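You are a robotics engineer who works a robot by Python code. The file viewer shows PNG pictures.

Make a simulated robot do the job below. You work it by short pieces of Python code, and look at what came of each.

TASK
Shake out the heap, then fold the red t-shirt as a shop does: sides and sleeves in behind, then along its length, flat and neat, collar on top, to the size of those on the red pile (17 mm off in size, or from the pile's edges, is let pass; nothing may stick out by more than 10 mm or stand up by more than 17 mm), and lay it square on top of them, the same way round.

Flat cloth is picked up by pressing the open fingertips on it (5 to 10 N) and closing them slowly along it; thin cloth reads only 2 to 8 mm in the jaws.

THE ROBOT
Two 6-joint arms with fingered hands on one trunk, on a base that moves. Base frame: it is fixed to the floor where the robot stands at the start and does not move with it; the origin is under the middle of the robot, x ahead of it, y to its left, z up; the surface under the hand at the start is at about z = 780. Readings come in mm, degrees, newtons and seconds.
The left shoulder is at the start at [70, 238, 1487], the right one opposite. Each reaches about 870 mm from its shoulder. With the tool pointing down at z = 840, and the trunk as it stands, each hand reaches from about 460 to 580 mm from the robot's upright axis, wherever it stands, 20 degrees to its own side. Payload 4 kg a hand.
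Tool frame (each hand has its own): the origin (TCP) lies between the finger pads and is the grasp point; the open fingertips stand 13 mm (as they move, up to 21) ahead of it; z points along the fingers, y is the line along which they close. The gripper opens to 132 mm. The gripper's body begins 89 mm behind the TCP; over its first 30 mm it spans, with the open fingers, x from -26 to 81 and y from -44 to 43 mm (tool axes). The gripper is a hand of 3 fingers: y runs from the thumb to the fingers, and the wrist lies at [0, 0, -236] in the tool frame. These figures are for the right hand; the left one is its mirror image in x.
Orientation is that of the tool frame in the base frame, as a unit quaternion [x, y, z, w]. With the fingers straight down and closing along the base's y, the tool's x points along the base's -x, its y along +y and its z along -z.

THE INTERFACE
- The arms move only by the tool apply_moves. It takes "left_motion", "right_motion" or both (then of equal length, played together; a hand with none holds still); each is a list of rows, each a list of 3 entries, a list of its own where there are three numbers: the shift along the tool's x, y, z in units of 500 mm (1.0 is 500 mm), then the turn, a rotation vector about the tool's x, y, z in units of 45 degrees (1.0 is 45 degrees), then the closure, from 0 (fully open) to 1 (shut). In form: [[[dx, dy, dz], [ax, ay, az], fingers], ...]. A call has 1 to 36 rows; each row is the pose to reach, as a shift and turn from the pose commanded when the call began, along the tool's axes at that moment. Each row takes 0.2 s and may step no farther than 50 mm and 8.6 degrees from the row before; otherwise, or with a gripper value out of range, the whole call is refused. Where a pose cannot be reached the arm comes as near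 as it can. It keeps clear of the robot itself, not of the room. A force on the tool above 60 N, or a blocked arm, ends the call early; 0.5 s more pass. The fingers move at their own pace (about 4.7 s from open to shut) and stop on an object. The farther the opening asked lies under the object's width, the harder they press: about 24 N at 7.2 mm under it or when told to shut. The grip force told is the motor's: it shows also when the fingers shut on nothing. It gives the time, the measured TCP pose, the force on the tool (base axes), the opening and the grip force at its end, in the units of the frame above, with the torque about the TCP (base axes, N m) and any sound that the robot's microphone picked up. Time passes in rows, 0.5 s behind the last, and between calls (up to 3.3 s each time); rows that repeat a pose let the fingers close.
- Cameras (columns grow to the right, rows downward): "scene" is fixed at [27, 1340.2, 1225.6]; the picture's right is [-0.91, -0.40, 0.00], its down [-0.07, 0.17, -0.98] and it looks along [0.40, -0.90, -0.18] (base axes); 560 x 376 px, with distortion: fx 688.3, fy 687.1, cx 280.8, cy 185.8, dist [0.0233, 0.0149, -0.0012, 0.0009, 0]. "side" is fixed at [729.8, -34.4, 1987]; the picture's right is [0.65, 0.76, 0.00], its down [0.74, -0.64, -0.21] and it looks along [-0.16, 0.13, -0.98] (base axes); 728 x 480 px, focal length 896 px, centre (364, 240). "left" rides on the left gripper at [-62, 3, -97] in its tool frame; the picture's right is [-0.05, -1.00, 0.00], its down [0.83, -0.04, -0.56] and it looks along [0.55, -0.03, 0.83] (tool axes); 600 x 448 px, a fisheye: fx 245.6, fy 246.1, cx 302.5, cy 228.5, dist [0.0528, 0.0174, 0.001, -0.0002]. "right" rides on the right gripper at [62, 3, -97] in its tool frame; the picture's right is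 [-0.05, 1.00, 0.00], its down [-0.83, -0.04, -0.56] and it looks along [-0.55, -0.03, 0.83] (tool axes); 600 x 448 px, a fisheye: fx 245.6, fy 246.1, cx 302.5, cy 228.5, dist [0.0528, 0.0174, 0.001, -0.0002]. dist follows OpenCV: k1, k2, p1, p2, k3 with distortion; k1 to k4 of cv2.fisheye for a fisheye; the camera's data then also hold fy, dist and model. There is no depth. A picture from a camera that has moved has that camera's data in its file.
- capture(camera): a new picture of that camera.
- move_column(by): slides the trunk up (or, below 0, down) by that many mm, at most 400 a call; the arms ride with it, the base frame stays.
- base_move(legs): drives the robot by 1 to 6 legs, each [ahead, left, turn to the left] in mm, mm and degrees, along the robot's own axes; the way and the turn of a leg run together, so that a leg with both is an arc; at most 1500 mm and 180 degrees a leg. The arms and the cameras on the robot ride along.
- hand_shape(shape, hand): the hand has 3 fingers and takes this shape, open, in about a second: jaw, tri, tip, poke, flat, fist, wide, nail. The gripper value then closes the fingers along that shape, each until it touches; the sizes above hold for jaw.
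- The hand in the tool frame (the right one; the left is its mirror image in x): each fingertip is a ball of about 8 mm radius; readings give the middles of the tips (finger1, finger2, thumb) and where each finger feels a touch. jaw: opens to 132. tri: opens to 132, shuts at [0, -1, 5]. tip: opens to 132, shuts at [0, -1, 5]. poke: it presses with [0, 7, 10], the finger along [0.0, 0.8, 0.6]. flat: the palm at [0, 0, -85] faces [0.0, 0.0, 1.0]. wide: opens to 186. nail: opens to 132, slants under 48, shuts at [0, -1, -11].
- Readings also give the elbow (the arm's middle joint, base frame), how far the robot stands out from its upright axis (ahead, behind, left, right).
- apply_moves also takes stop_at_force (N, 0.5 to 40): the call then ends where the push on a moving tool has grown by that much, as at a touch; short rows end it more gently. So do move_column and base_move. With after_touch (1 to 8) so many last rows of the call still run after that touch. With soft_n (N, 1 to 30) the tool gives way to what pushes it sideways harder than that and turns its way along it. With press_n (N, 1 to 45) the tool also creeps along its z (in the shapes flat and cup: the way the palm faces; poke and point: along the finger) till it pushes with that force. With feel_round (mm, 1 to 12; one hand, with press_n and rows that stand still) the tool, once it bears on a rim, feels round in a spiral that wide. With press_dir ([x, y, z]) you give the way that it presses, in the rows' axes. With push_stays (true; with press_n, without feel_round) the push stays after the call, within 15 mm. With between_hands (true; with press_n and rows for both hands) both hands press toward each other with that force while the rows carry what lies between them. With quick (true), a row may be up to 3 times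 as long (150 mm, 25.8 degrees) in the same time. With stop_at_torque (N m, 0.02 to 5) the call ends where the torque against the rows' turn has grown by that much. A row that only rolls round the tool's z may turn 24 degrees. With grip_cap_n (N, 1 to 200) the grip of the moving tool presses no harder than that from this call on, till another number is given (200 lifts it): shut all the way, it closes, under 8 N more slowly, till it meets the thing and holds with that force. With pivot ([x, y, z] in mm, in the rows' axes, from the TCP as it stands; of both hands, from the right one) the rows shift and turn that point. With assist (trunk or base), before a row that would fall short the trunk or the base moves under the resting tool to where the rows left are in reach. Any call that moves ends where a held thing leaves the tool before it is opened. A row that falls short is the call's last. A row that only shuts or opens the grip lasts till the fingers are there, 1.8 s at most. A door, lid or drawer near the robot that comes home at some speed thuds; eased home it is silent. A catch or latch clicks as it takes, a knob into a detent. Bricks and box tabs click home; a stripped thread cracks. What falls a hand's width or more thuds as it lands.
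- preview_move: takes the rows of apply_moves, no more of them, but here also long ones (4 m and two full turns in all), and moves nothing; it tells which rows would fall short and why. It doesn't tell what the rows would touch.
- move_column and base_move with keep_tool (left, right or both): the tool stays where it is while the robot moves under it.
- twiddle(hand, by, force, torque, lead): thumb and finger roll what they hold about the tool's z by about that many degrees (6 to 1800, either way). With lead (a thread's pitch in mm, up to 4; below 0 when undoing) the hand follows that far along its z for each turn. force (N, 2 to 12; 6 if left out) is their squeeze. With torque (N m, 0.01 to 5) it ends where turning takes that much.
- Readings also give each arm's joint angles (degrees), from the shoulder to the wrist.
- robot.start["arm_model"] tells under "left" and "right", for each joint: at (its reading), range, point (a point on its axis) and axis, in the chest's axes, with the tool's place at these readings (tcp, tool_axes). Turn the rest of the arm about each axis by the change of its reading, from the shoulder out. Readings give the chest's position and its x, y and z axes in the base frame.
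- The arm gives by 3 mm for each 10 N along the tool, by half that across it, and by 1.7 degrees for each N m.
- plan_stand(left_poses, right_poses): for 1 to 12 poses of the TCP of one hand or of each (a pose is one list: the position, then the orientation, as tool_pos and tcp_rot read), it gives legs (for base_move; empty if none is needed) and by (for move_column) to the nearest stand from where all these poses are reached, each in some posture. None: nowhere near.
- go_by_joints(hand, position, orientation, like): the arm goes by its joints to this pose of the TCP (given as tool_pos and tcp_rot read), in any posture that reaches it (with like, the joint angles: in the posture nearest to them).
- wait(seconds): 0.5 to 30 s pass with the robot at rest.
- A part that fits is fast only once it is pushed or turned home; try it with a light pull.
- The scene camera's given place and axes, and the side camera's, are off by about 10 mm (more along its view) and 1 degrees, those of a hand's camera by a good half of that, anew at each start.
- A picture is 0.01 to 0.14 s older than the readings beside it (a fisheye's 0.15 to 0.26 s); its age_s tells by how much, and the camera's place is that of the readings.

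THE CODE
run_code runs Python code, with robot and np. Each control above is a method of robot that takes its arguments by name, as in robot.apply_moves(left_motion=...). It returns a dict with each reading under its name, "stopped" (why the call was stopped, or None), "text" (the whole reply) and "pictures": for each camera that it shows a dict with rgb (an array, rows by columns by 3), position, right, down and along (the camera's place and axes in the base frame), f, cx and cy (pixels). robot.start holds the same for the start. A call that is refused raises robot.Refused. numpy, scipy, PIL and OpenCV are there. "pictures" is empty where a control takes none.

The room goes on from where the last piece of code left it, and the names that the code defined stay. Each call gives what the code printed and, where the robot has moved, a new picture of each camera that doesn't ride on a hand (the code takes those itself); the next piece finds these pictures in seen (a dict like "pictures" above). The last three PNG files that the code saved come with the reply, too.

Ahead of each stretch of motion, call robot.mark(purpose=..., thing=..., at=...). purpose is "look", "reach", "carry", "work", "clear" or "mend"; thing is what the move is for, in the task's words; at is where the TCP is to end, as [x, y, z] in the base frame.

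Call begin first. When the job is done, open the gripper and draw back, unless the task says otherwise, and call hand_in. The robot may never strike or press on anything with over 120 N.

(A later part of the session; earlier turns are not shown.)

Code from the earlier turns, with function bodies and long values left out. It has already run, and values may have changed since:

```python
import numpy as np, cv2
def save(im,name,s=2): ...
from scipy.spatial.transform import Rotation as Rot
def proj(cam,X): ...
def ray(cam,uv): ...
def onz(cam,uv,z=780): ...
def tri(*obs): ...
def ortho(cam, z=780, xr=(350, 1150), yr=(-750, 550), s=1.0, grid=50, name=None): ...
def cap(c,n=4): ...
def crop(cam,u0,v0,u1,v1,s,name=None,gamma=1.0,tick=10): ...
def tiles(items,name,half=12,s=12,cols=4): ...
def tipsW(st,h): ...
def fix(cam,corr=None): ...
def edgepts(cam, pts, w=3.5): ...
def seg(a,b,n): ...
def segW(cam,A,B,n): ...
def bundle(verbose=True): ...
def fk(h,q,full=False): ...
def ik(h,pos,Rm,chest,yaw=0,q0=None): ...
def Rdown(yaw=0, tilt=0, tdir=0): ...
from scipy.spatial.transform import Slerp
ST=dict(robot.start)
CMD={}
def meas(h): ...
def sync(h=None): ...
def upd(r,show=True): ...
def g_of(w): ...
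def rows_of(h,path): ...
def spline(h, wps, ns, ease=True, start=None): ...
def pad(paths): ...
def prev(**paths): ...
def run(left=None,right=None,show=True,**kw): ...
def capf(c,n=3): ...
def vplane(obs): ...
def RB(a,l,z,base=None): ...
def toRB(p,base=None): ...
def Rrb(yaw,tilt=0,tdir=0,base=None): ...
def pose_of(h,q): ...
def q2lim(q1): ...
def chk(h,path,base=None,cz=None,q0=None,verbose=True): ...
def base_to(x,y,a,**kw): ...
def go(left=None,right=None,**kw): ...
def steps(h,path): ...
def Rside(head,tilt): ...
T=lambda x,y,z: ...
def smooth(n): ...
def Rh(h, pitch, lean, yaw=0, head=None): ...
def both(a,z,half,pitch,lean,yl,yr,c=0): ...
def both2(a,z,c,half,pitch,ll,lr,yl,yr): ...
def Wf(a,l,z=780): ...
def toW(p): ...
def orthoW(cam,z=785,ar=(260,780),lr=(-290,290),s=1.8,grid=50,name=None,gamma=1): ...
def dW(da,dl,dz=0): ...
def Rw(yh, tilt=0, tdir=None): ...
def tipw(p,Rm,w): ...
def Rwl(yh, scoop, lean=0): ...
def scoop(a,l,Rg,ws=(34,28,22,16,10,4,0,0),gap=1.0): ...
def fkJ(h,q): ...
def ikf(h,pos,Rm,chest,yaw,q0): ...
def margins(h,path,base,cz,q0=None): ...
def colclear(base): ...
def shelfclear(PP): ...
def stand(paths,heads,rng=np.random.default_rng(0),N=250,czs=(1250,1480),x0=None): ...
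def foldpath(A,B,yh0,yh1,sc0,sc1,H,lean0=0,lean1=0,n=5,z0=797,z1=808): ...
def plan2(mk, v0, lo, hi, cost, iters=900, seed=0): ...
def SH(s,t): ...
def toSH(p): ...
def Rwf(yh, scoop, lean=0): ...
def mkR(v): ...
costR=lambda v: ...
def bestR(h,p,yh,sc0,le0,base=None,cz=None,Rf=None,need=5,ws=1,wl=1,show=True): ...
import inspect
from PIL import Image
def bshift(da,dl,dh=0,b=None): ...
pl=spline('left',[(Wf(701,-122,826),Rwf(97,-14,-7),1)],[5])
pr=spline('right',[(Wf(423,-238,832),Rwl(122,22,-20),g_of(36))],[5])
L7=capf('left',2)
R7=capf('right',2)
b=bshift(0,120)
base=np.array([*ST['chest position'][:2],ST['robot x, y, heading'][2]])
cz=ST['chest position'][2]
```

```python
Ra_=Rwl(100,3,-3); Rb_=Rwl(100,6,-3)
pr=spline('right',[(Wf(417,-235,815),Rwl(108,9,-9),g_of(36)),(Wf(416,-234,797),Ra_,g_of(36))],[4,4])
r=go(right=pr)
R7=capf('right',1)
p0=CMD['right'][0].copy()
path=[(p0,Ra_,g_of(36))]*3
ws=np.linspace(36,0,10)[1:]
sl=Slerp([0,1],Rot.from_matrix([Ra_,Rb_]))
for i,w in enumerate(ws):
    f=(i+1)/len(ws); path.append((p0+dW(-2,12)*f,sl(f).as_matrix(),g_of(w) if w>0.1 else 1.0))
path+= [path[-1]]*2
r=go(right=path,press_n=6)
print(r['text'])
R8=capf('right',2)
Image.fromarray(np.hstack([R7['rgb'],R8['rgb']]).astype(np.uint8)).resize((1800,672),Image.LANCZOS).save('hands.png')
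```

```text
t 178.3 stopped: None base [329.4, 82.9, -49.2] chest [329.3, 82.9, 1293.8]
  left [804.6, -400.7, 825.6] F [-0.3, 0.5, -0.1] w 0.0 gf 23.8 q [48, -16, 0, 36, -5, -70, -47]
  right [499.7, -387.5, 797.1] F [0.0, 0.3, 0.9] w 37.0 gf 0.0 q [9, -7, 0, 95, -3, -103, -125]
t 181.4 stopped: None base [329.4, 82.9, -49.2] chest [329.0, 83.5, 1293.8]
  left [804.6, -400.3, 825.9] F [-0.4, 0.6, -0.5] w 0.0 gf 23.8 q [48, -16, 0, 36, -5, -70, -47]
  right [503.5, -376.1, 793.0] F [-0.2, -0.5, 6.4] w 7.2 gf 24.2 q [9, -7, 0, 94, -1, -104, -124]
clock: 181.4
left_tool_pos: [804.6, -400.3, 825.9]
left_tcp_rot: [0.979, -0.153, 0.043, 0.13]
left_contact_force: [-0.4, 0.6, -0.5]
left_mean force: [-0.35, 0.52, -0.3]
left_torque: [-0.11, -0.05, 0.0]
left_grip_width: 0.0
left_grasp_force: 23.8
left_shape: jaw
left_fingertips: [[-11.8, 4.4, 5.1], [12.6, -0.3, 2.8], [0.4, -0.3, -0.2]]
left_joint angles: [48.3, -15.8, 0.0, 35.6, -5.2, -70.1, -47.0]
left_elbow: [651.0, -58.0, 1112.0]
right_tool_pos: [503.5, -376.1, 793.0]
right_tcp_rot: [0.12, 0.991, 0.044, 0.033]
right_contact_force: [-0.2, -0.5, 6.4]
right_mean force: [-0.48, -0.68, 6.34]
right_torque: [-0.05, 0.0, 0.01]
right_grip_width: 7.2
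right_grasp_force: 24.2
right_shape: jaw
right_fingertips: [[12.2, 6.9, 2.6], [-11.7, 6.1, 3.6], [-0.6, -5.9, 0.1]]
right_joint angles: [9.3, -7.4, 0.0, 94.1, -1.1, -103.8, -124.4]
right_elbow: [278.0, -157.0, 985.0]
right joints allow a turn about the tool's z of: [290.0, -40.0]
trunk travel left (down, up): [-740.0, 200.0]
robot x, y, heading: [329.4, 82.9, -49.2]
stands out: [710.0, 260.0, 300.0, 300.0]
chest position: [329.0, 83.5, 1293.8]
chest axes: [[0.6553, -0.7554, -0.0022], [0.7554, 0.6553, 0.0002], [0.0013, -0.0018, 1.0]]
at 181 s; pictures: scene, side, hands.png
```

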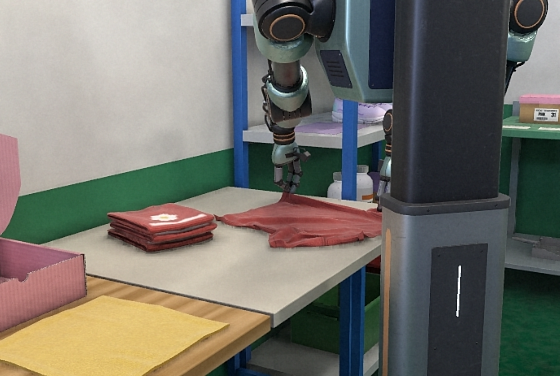

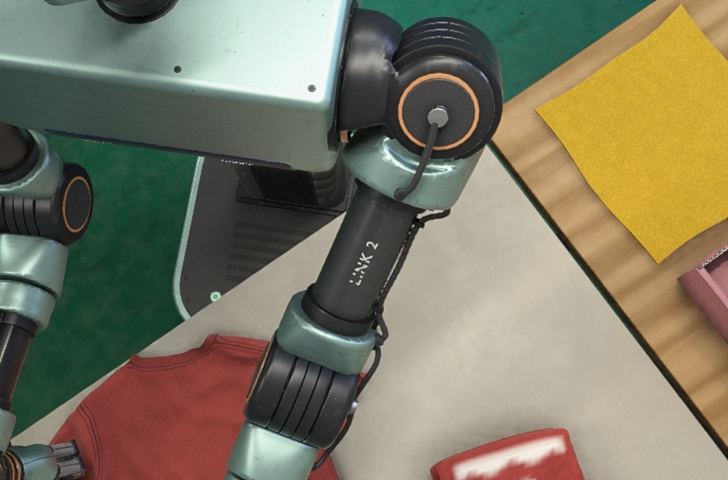

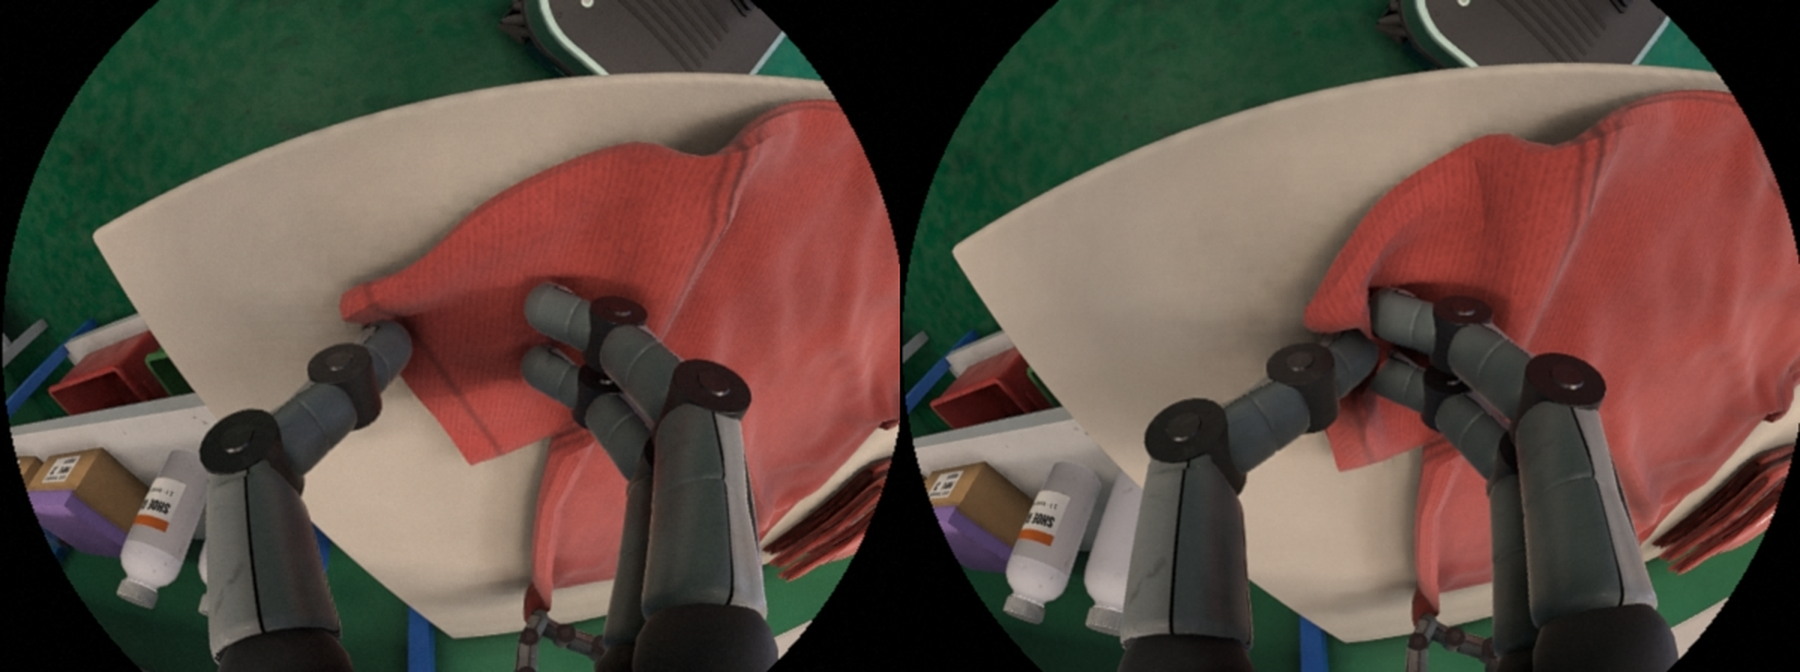

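```python
base=np.array([*ST['chest position'][:2],ST['robot x, y, heading'][2]]); cz=ST['chest position'][2]
print(toSH([416,-235]),toSH([702,-150]),toSH([411,-208]))
pRf=Wf(397,-22,808); pLf=Wf(694,-56,808)
def minR(h,p,yh,b,Rf,scs,les,need=4):
    for sc in scs:
        for le in les:
            if margins(h,[(p,Rf(yh,sc,le),1)],b,cz)[0][0]>=need: return sc,le
    return None
for dh in (0,-8):
  for da,dl in ((0,90),(0,130),(-20,150),(0,170),(-30,190)):
    b=bshift(da,dl+(25 if dh else 0),dh)
    print(dh,da,dl,'col',round(colclear(b)),'R',minR('right',pRf,95,b,Rwl,range(0,60,4),(0,-8,-16)),'L',minR('left',pLf,96,b,Rwf,range(0,-64,-4),(-6,-12,-18)))
```

```text
[ 102.12129334 -198.28071375] [ 394.75005696 -140.06210242] [  99.63667571 -170.93429396]
0 0 90 col 50 R (28, -16) L (-24, -6)
0 0 130 col 38 R (20, -8) L (-40, -6)
0 -20 150 col 51 R (16, -8) L None
0 0 170 col 25 R (8, -16) L None
0 -30 190 col 48 R (4, -16) L None
-8 0 90 col 28 R (40, -16) L (-8, -18)
-8 0 130 col 15 R (28, -16) L (-16, -18)
-8 -20 150 col 28 R (24, -16) L (-32, -18)
-8 0 170 col 3 R (16, -16) L (-32, -18)
-8 -30 190 col 25 R (16, 0) L None
at 181 s; pictures: none, as the robot has not moved
```

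```python
b1=bshift(-2,102)
pL=Wf(696,-84,826); 
print('L',minR('left',pL,96,b1,Rwf,range(-20,-64,-2),(-6,-9,-12),need=5), 'R',minR('right',Wf(406,-182,860),96,base,Rwl,range(6,60,2),(-6,-9,-12)))
```

```text
L (-30, -9) R None
at 181 s; pictures: none, as the robot has not moved
```

```python
print(ST['clock'], toW(meas('right')[0]), toW(CMD['right'][0]), ST['right_grip_width'])
for p in (Wf(412,-212,825),Wf(408,-182,858),Wf(408,-182,850)):
    bestR('right',p,97,10,-6,base,cz,need=3)
```

```text
181.4 [ 415.05790769 -221.55365775] [ 415.05790769 -221.55365775] 7.2
right [ 412. -212.] 825 scoop 10 lean -6 margin 6.3
right [ 408. -182.] 858 scoop 13 lean -12 margin 4.0
right [ 408. -182.] 850 scoop 13 lean -12 margin 5.4
at 181 s; pictures: none, as the robot has not moved
```

```python
robot.mark(purpose='work',thing='right side and sleeve of the red t-shirt, folded in',at=Wf(397,-22,808).round().tolist())
pr=spline('right',[(Wf(412,-214,826),Rwl(98,11,-7),1),(Wf(407,-182,856),Rwl(97,16,-13),1)],[4,4])
pl=spline('left',[(Wf(698,-103,831),Rwf(97,-22,-8),1),(Wf(696,-84,826),Rwf(96,-31,-9),1)],[4,4])
r=go(left=pl,right=pr)
L7=capf('left',2); R7=capf('right',2)
Image.fromarray(np.hstack([L7['rgb'],R7['rgb']]).astype(np.uint8)).resize((1800,672),Image.LANCZOS).save('hands.png')
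```

```text
t 183.4 stopped: None base [329.4, 82.9, -49.2] chest [329.3, 83.4, 1293.7]
  left [816.1, -361.7, 826.6] F [-0.9, 0.7, -0.5] w 0.0 gf 23.9 q [29, -9, 0, 66, 14, -70, -60]
  right [511.9, -336.1, 853.9] F [-0.5, 0.6, -0.2] w 4.3 gf 23.9 q [5, -4, 0, 108, 18, -110, -118]
at 184 s; pictures: scene, side, hands.png
```

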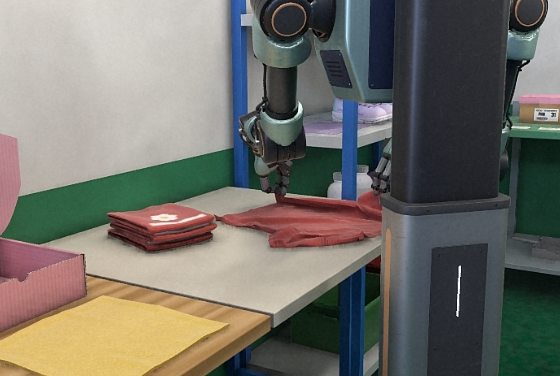

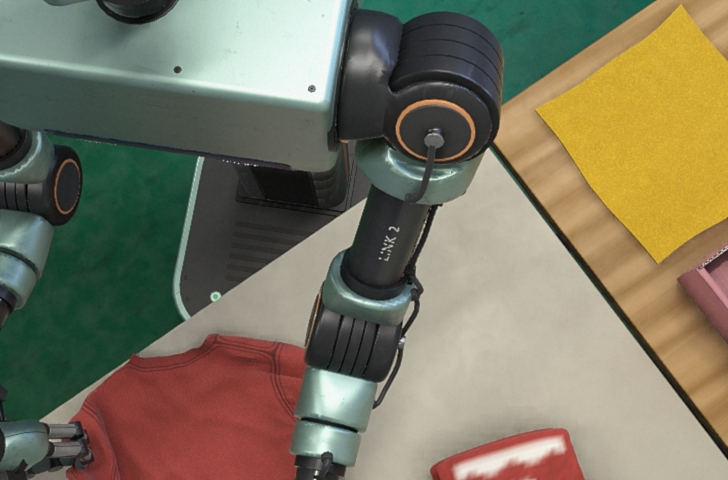

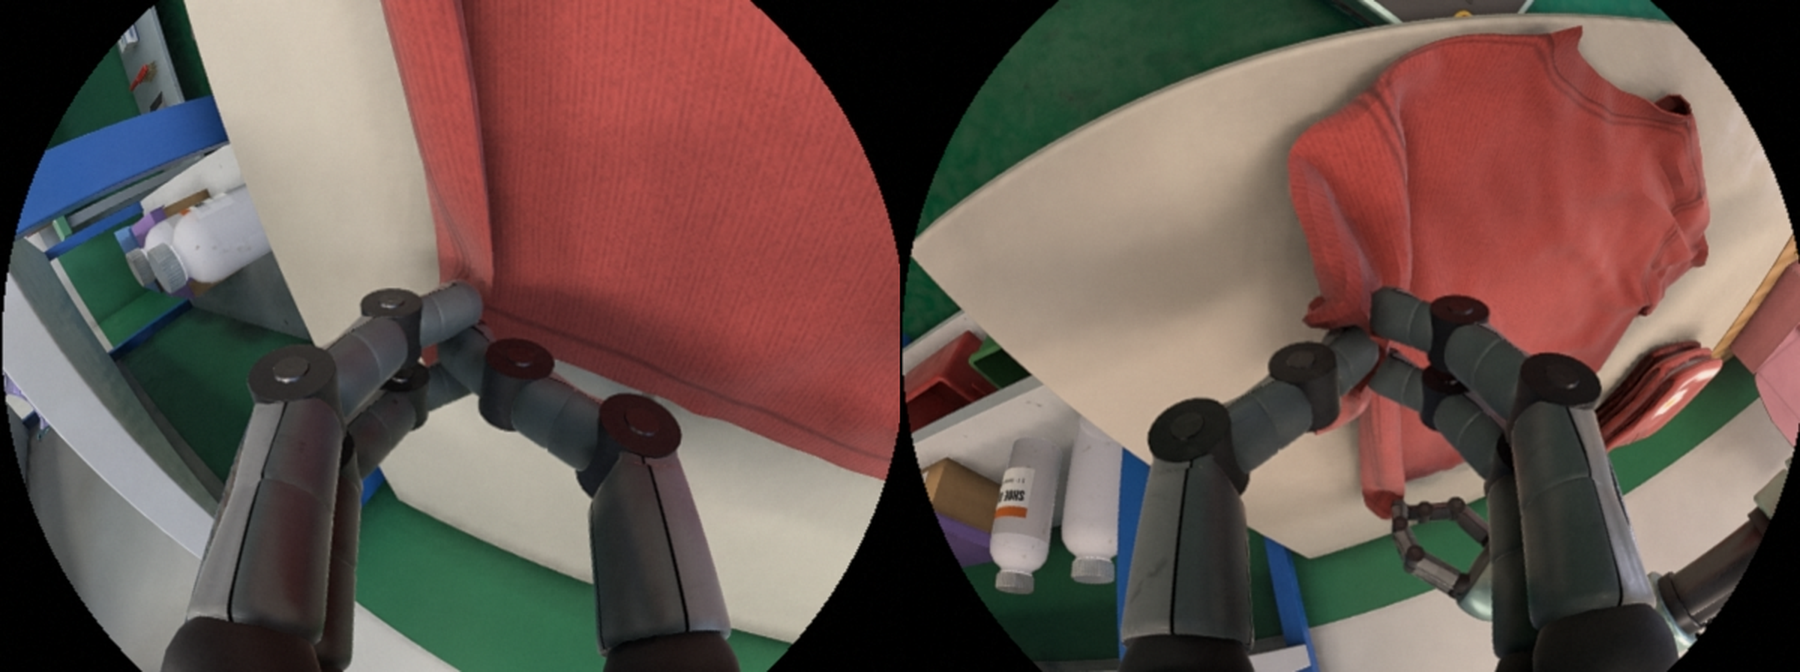

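```python
b1=bshift(-2,104)
print(colclear(b1), margins('left',[(*CMD['left'],1)],b1,cz)[0])
r=base_to(b1[0],b1[1],b1[2],keep_tool='left')
print(toW(meas('left')[0]),toW(meas('right')[0]))
L7=capf('left',2); R7=capf('right',2)
Image.fromarray(np.hstack([L7['rgb'],R7['rgb']]).astype(np.uint8)).resize((1800,672),Image.LANCZOS).save('hands.png')
base=np.array([*ST['chest position'][:2],ST['robot x, y, heading'][2]]); cz=ST['chest position'][2]
bestR('right',Wf(402,-50,838),96,15,-8,base,cz,need=3); bestR('right',Wf(398,-28,812),96,15,-8,base,cz,need=3); bestR('left',Wf(694,-62,810),96,-30,-8,base,cz,Rf=Rwf,need=3)
```

```text
47.83175319369127 [6.76002241]
t 186.6 stopped: None base [367.5, 182.7, -49.0] chest [368.0, 179.0, 1293.7]
  left [815.7, -363.3, 825.9] F [-0.7, 1.0, 0.1] w 0.0 gf 24.0 q [48, -16, 0, 32, 8, -54, -55]
  right [550.1, -240.4, 853.1] F [-0.5, 0.5, -0.2] w 4.3 gf 23.8 q [5, -4, 0, 108, 18, -110, -118]
[695.78283779 -84.34508068] [403.18347125 -78.56747744]
right [402. -50.] 838 scoop 18 lean -14 margin 4.9
right [398. -28.] 812 scoop 24 lean -11 margin 4.8
left [694. -62.] 810 scoop -30 lean -8 margin 8.4
at 187 s; pictures: scene, side, hands.png
```

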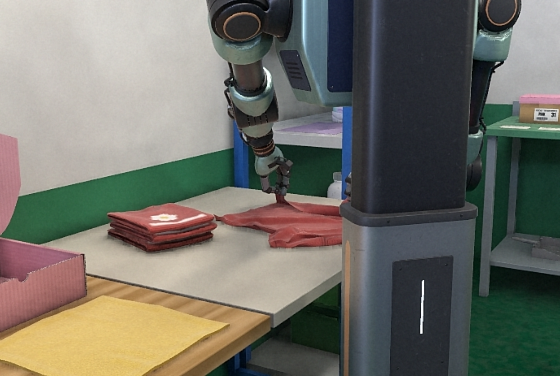

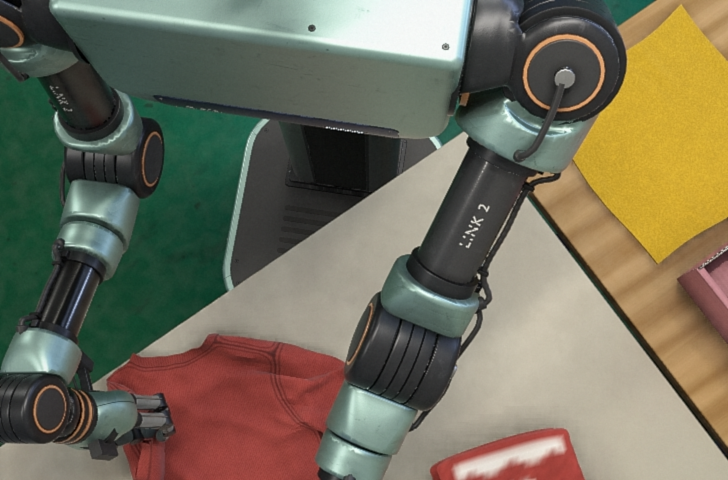

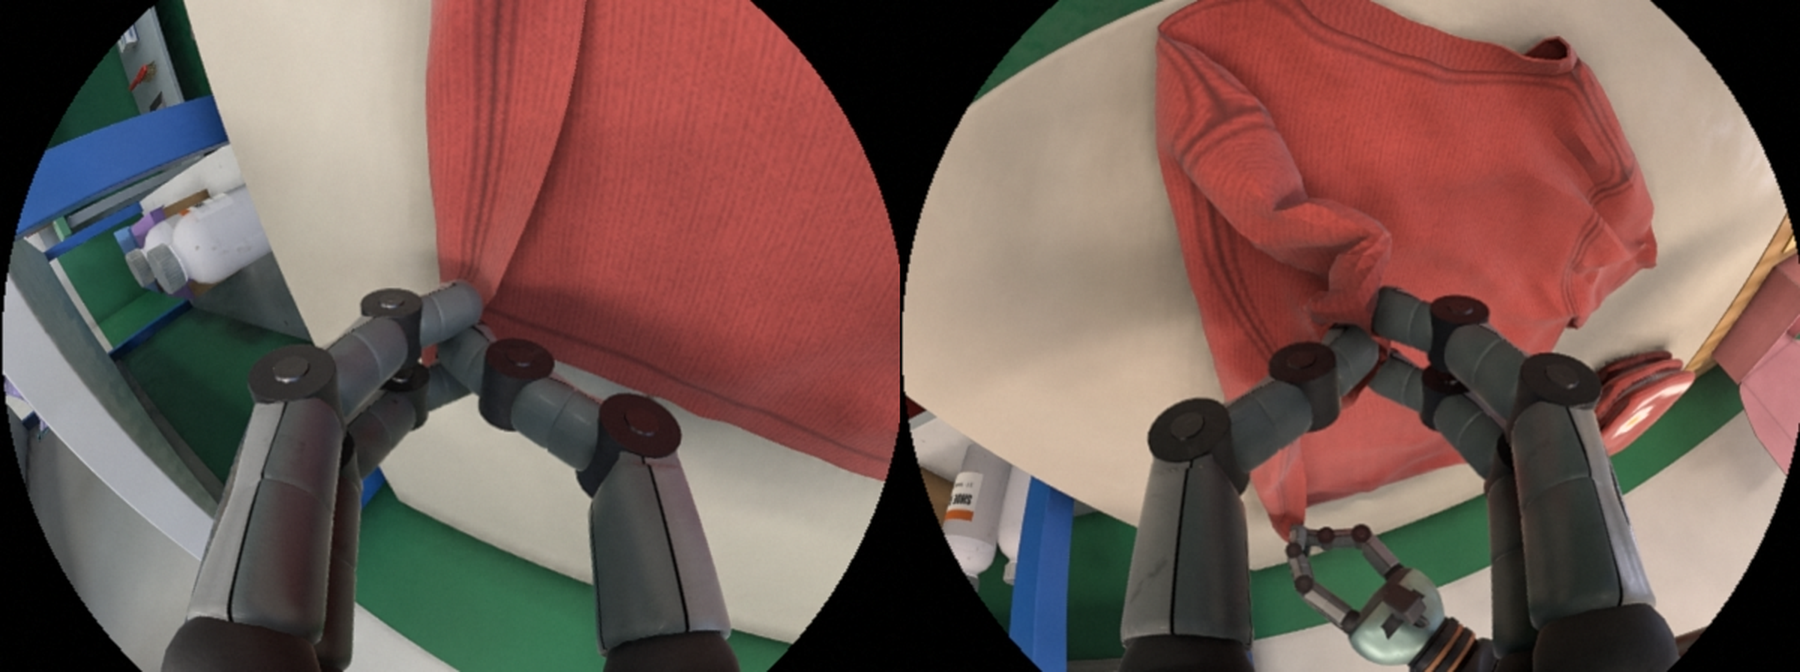

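```python
from PIL import ImageDraw
def oW(cam,z,ar,lr,s,name,lines=(),grid=20,gamma=1):
    orthoW(cam,z=z,ar=ar,lr=lr,s=s,grid=grid,name=name,gamma=gamma)
    im=Image.open(name).convert('RGB'); d=ImageDraw.Draw(im)
    for ln in lines:
        d.line([((lr[1]-p[1])*s,(ar[1]-p[0])*s) for p in ln],fill=(255,255,0),width=1)
    im.save(name); return im
FL=[[SH(0,t),SH(440,t)] for t in (-87.5,0,87.5)]
S7=capf('side')
a=oW(R7,787,(280,760),(-200,60),2.2,'a.png',FL); b=oW(L7,787,(280,760),(-200,60),2.2,'b.png',FL); c=oW(S7,787,(280,760),(-200,60),2.2,'c.png',FL)
Image.fromarray(np.hstack([np.array(x) for x in (a,b,c)])).save('o.png')
import os
for f in ('a.png','b.png','c.png'): os.remove(f)
```

```text
at 187 s; pictures: o.png
```

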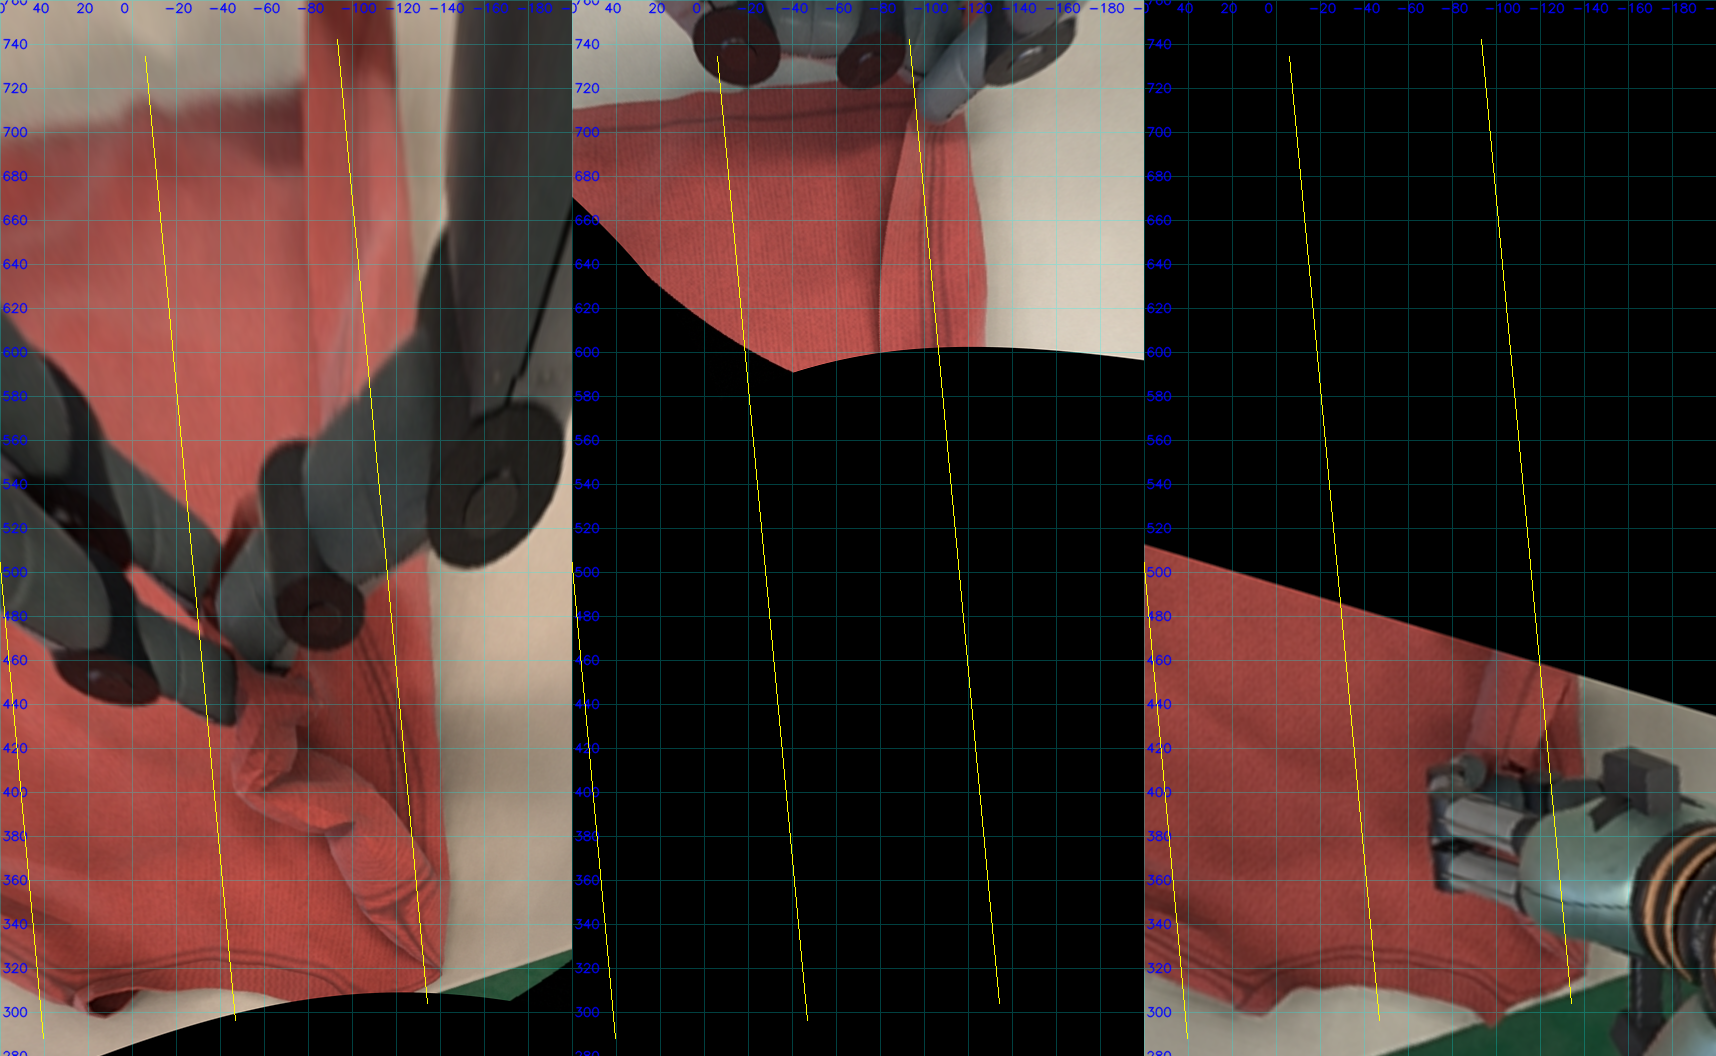

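```python
pr=spline('right',[(Wf(400,-48,842),Rwl(96,20,-14),1),(Wf(397,-24,815),Rwl(96,26,-12),1)],[4,4])
pl=spline('left',[(Wf(694,-60,821),Rwf(96,-31,-9),1),(Wf(692,-40,809),Rwf(96,-31,-9),1)],[4,4])
r=go(left=pl,right=pr)
def three(ar=(280,760),lr=(-200,60),s=2.2,z=787,lines=None,n=2):
    global L7,R7,S7
    L7=capf('left',n); R7=capf('right',n); S7=capf('side',n)
    ims=[np.array(oW(c_,z,ar,lr,s,'tmp.png',FL if lines is None else lines)) for c_ in (R7,L7,S7)]; os.remove('tmp.png')
    Image.fromarray(np.hstack(ims)).save('o.png')
    Image.fromarray(np.hstack([L7['rgb'],R7['rgb']]).astype(np.uint8)).resize((1800,672),Image.LANCZOS).save('hands.png')
three()
```

```text
t 188.7 stopped: None base [367.5, 182.7, -49.0] chest [368.3, 179.9, 1293.7]
  left [830.2, -320.4, 809.0] F [-1.0, 1.1, 0.2] w 0.0 gf 24.1 q [38, -13, 0, 47, 10, -60, -58]
  right [566.8, -187.7, 815.4] F [-0.5, 0.7, -0.2] w 4.3 gf 23.7 q [2, -7, 0, 102, 22, -107, -118]
at 189 s; pictures: scene, side, o.png, hands.png
```

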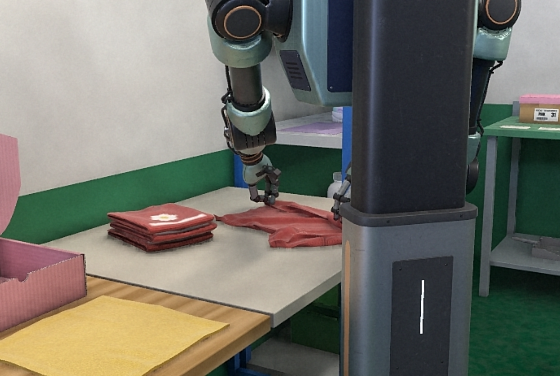

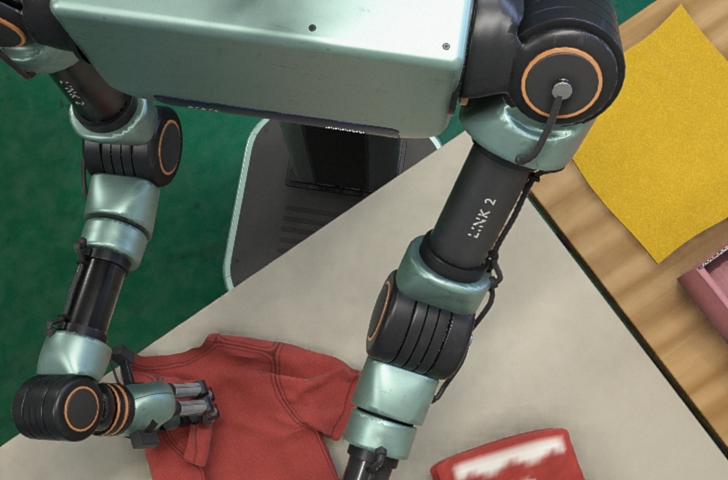

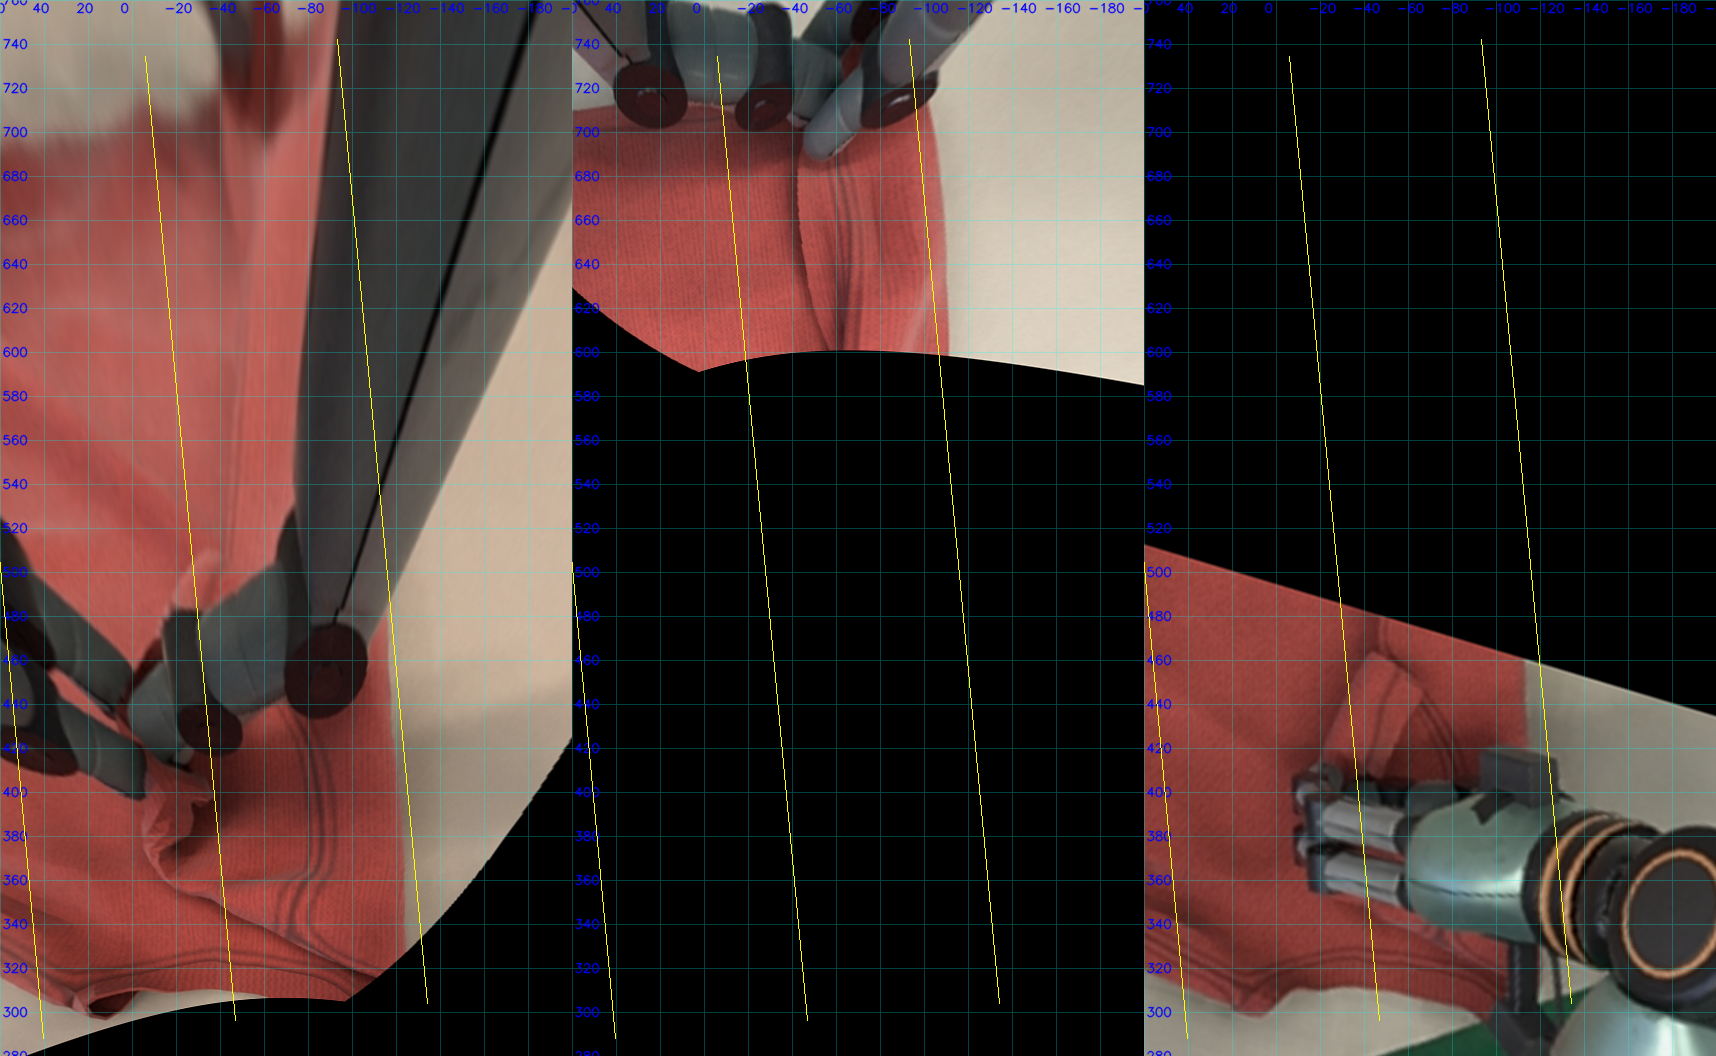

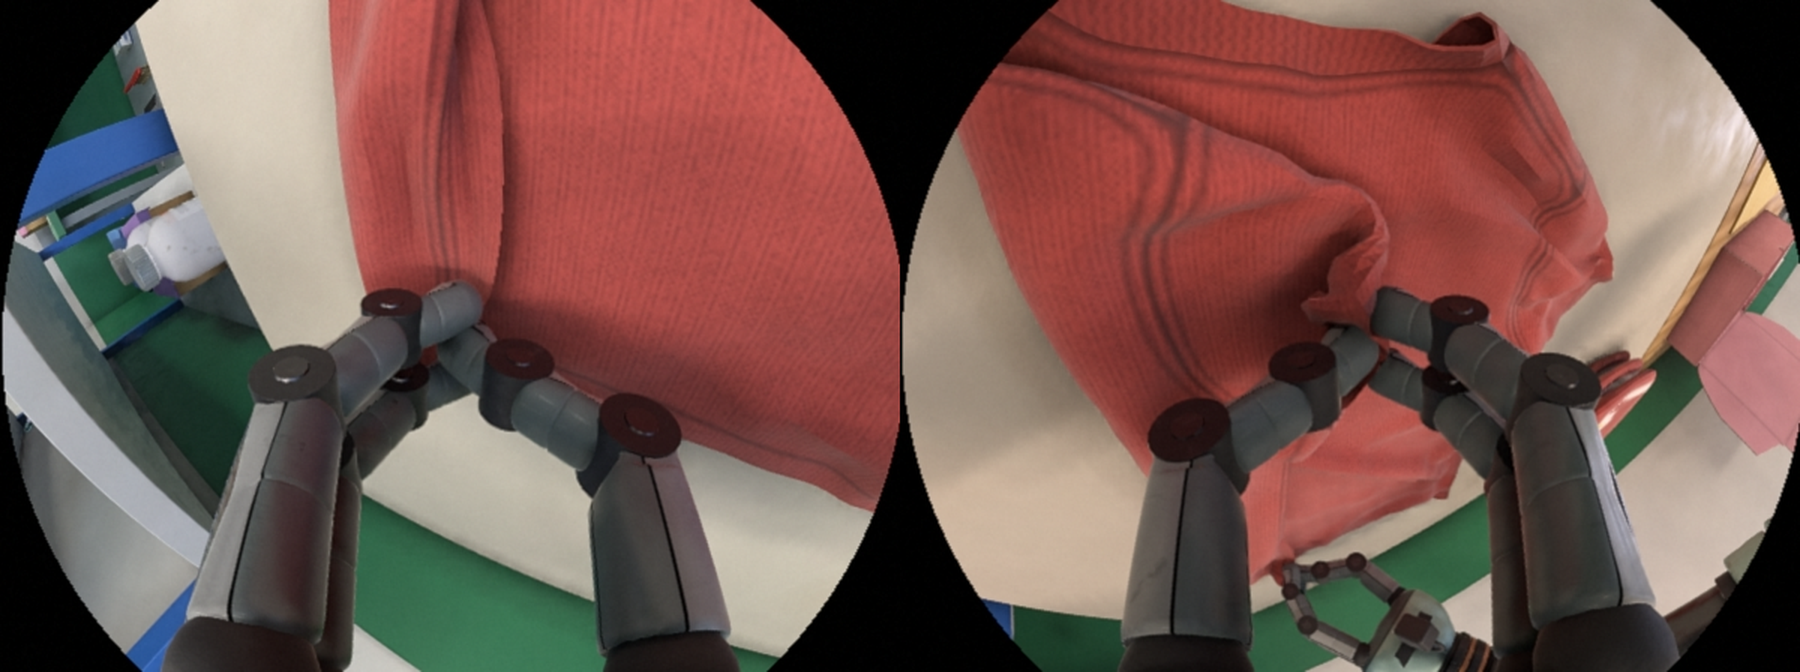

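```python
pr=spline('right',[(Wf(396,-26,811),Rwl(96,25,-11),1),(Wf(396,-22,814),Rwl(96,26,-11),g_of(20))],[3,5])
pl=spline('left',[(Wf(691,-30,805),Rwf(96,-28,-9),1),(Wf(691,-30,811),Rwf(96,-28,-9),g_of(20))],[3,5])
r=go(left=pl,right=pr)
three()
```

```text
t 190.8 stopped: None base [367.5, 182.7, -49.0] chest [368.1, 179.9, 1293.7]
  left [833.6, -310.6, 811.5] F [-0.9, 0.9, -0.3] w 19.2 gf 0.0 q [37, -14, 0, 50, 7, -63, -57]
  right [566.5, -184.9, 814.2] F [-0.4, 0.9, 0.0] w 18.5 gf 0.0 q [2, -8, 0, 102, 21, -107, -118]
at 191 s; pictures: scene, side, o.png, hands.png
```

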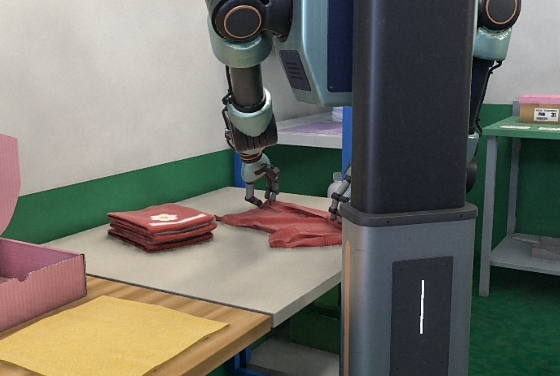

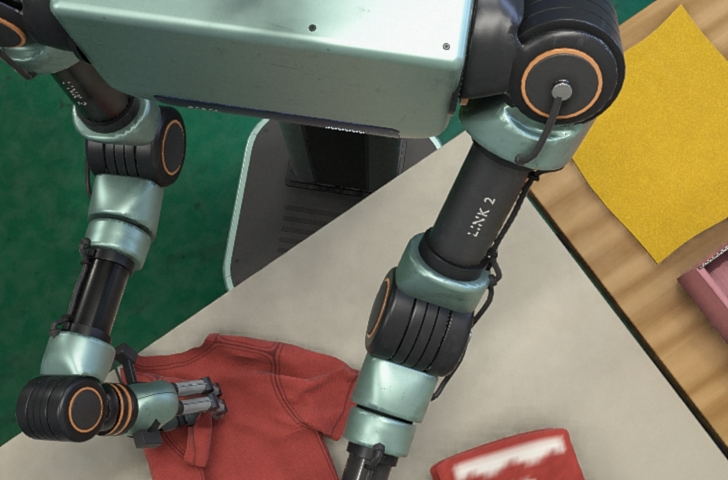

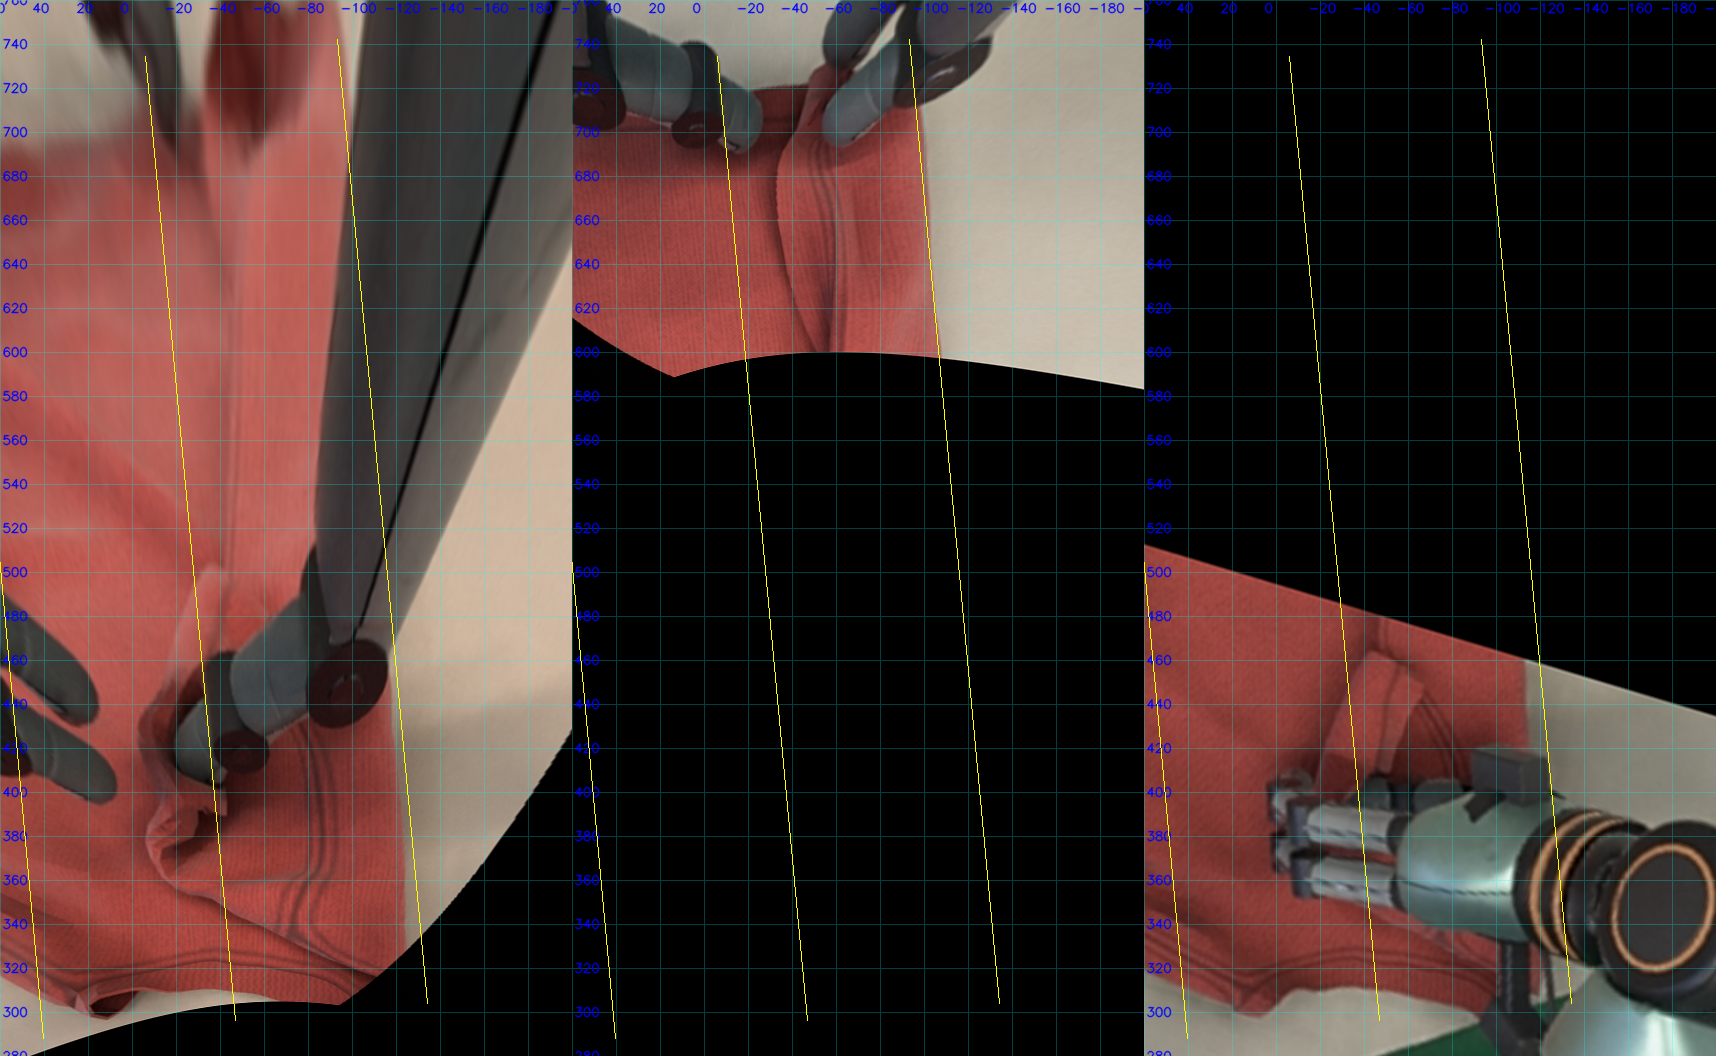

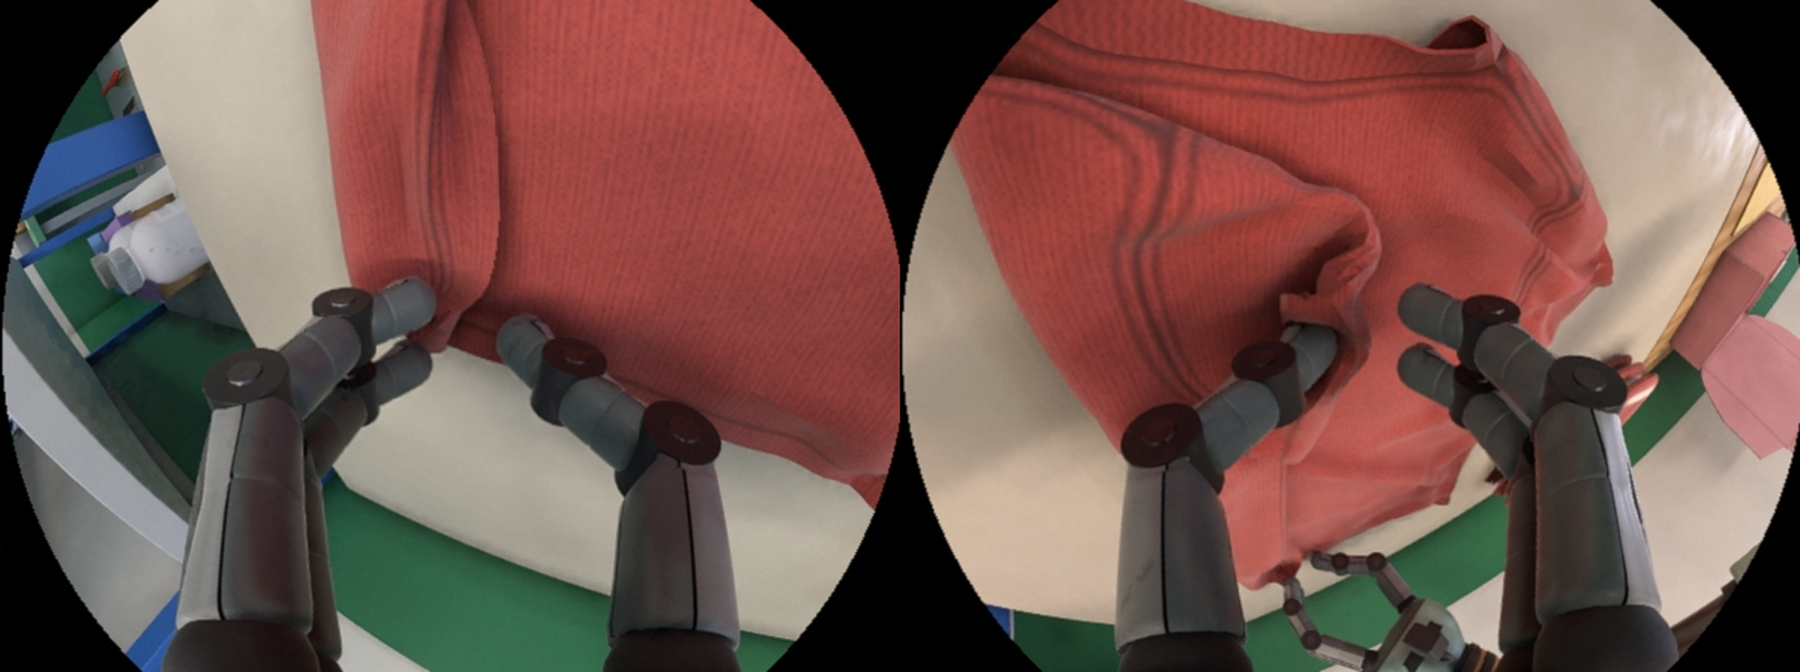

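```python
def at_tip(pt,Rm,w,i=2):  # TCP for fingertip i's centre at pt
    return np.array(pt)-tipw((0,0,0),Rm,w)[i]
print(toW(tipw(*CMD['right'],20)[2]),tipw(*CMD['right'],20)[2][2])
w=20
wp=[]
for (a_,l_,z_),sc in (((404,-15,805),30),((412,12,805),36),((416,22,835),36)):
    for s_ in range(sc,60,2):
        done=False
        for le in (-10,-14,-18,-22):
            Rm=Rwl(96,s_,le); p=at_tip(Wf(a_,l_,z_),Rm,w)
            if margins('right',[(p,Rm,1)],base,cz)[0][0]>=3.5: done=True;break
        if done:break
    print(s_,le,toW(p).round(),p[2].round()); wp.append((p,Rm,g_of(w)))
pr=spline('right',wp,[3,4,3])
robot.mark(purpose='clear',thing='right sleeve of the red t-shirt, stroked flat',at=wp[-1][0].round().tolist())
pl=spline('left',[(Wf(688,-24,840),Rwf(96,-24,-9),g_of(24)),(Wf(670,-10,885),Rwf(96,-18,-9),g_of(30))],[4,6])
r=go(left=pl,right=pr)
three(lr=(-180,80))
```

```text
[399.81464401 -37.18338806] 802.6477659461762
30 -14 [399.  -1.] 817.0
36 -22 [405.  25.] 818.0
40 -22 [409.  34.] 849.0
Traceback (most recent call last):
  File "code95", line 18, in <module>
    r=go(left=pl,right=pr)
  File "code24", line 5, in go
    if 'every row is in reach' not in tx: raise RuntimeError(tx)
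                                          ^^^^^^^^^^^^^^^^^^^^^^
RuntimeError: left hand would fall short: row 5, 6, 7, 8, 9, 10 (row 5: the arm would meet the robot's body; short by 7.0 mm and 1.0 degrees; the last pose is in reach with the trunk moved by 150.0 mm; with assist the robot looks for a place from which the rows are in reach)
left fingertips at the last pose, as now bent (base frame): [[805.0, -298.0, 885.0], [828.0, -305.0, 888.0], [829.0, -268.0, 876.0]]
right fingertips at the last pose, as now bent (base frame): [[592.0, -119.0, 852.0], [613.0, -125.0, 861.0], [602.0, -152.0, 835.0]]
at 191 s; pictures: scene, side
```

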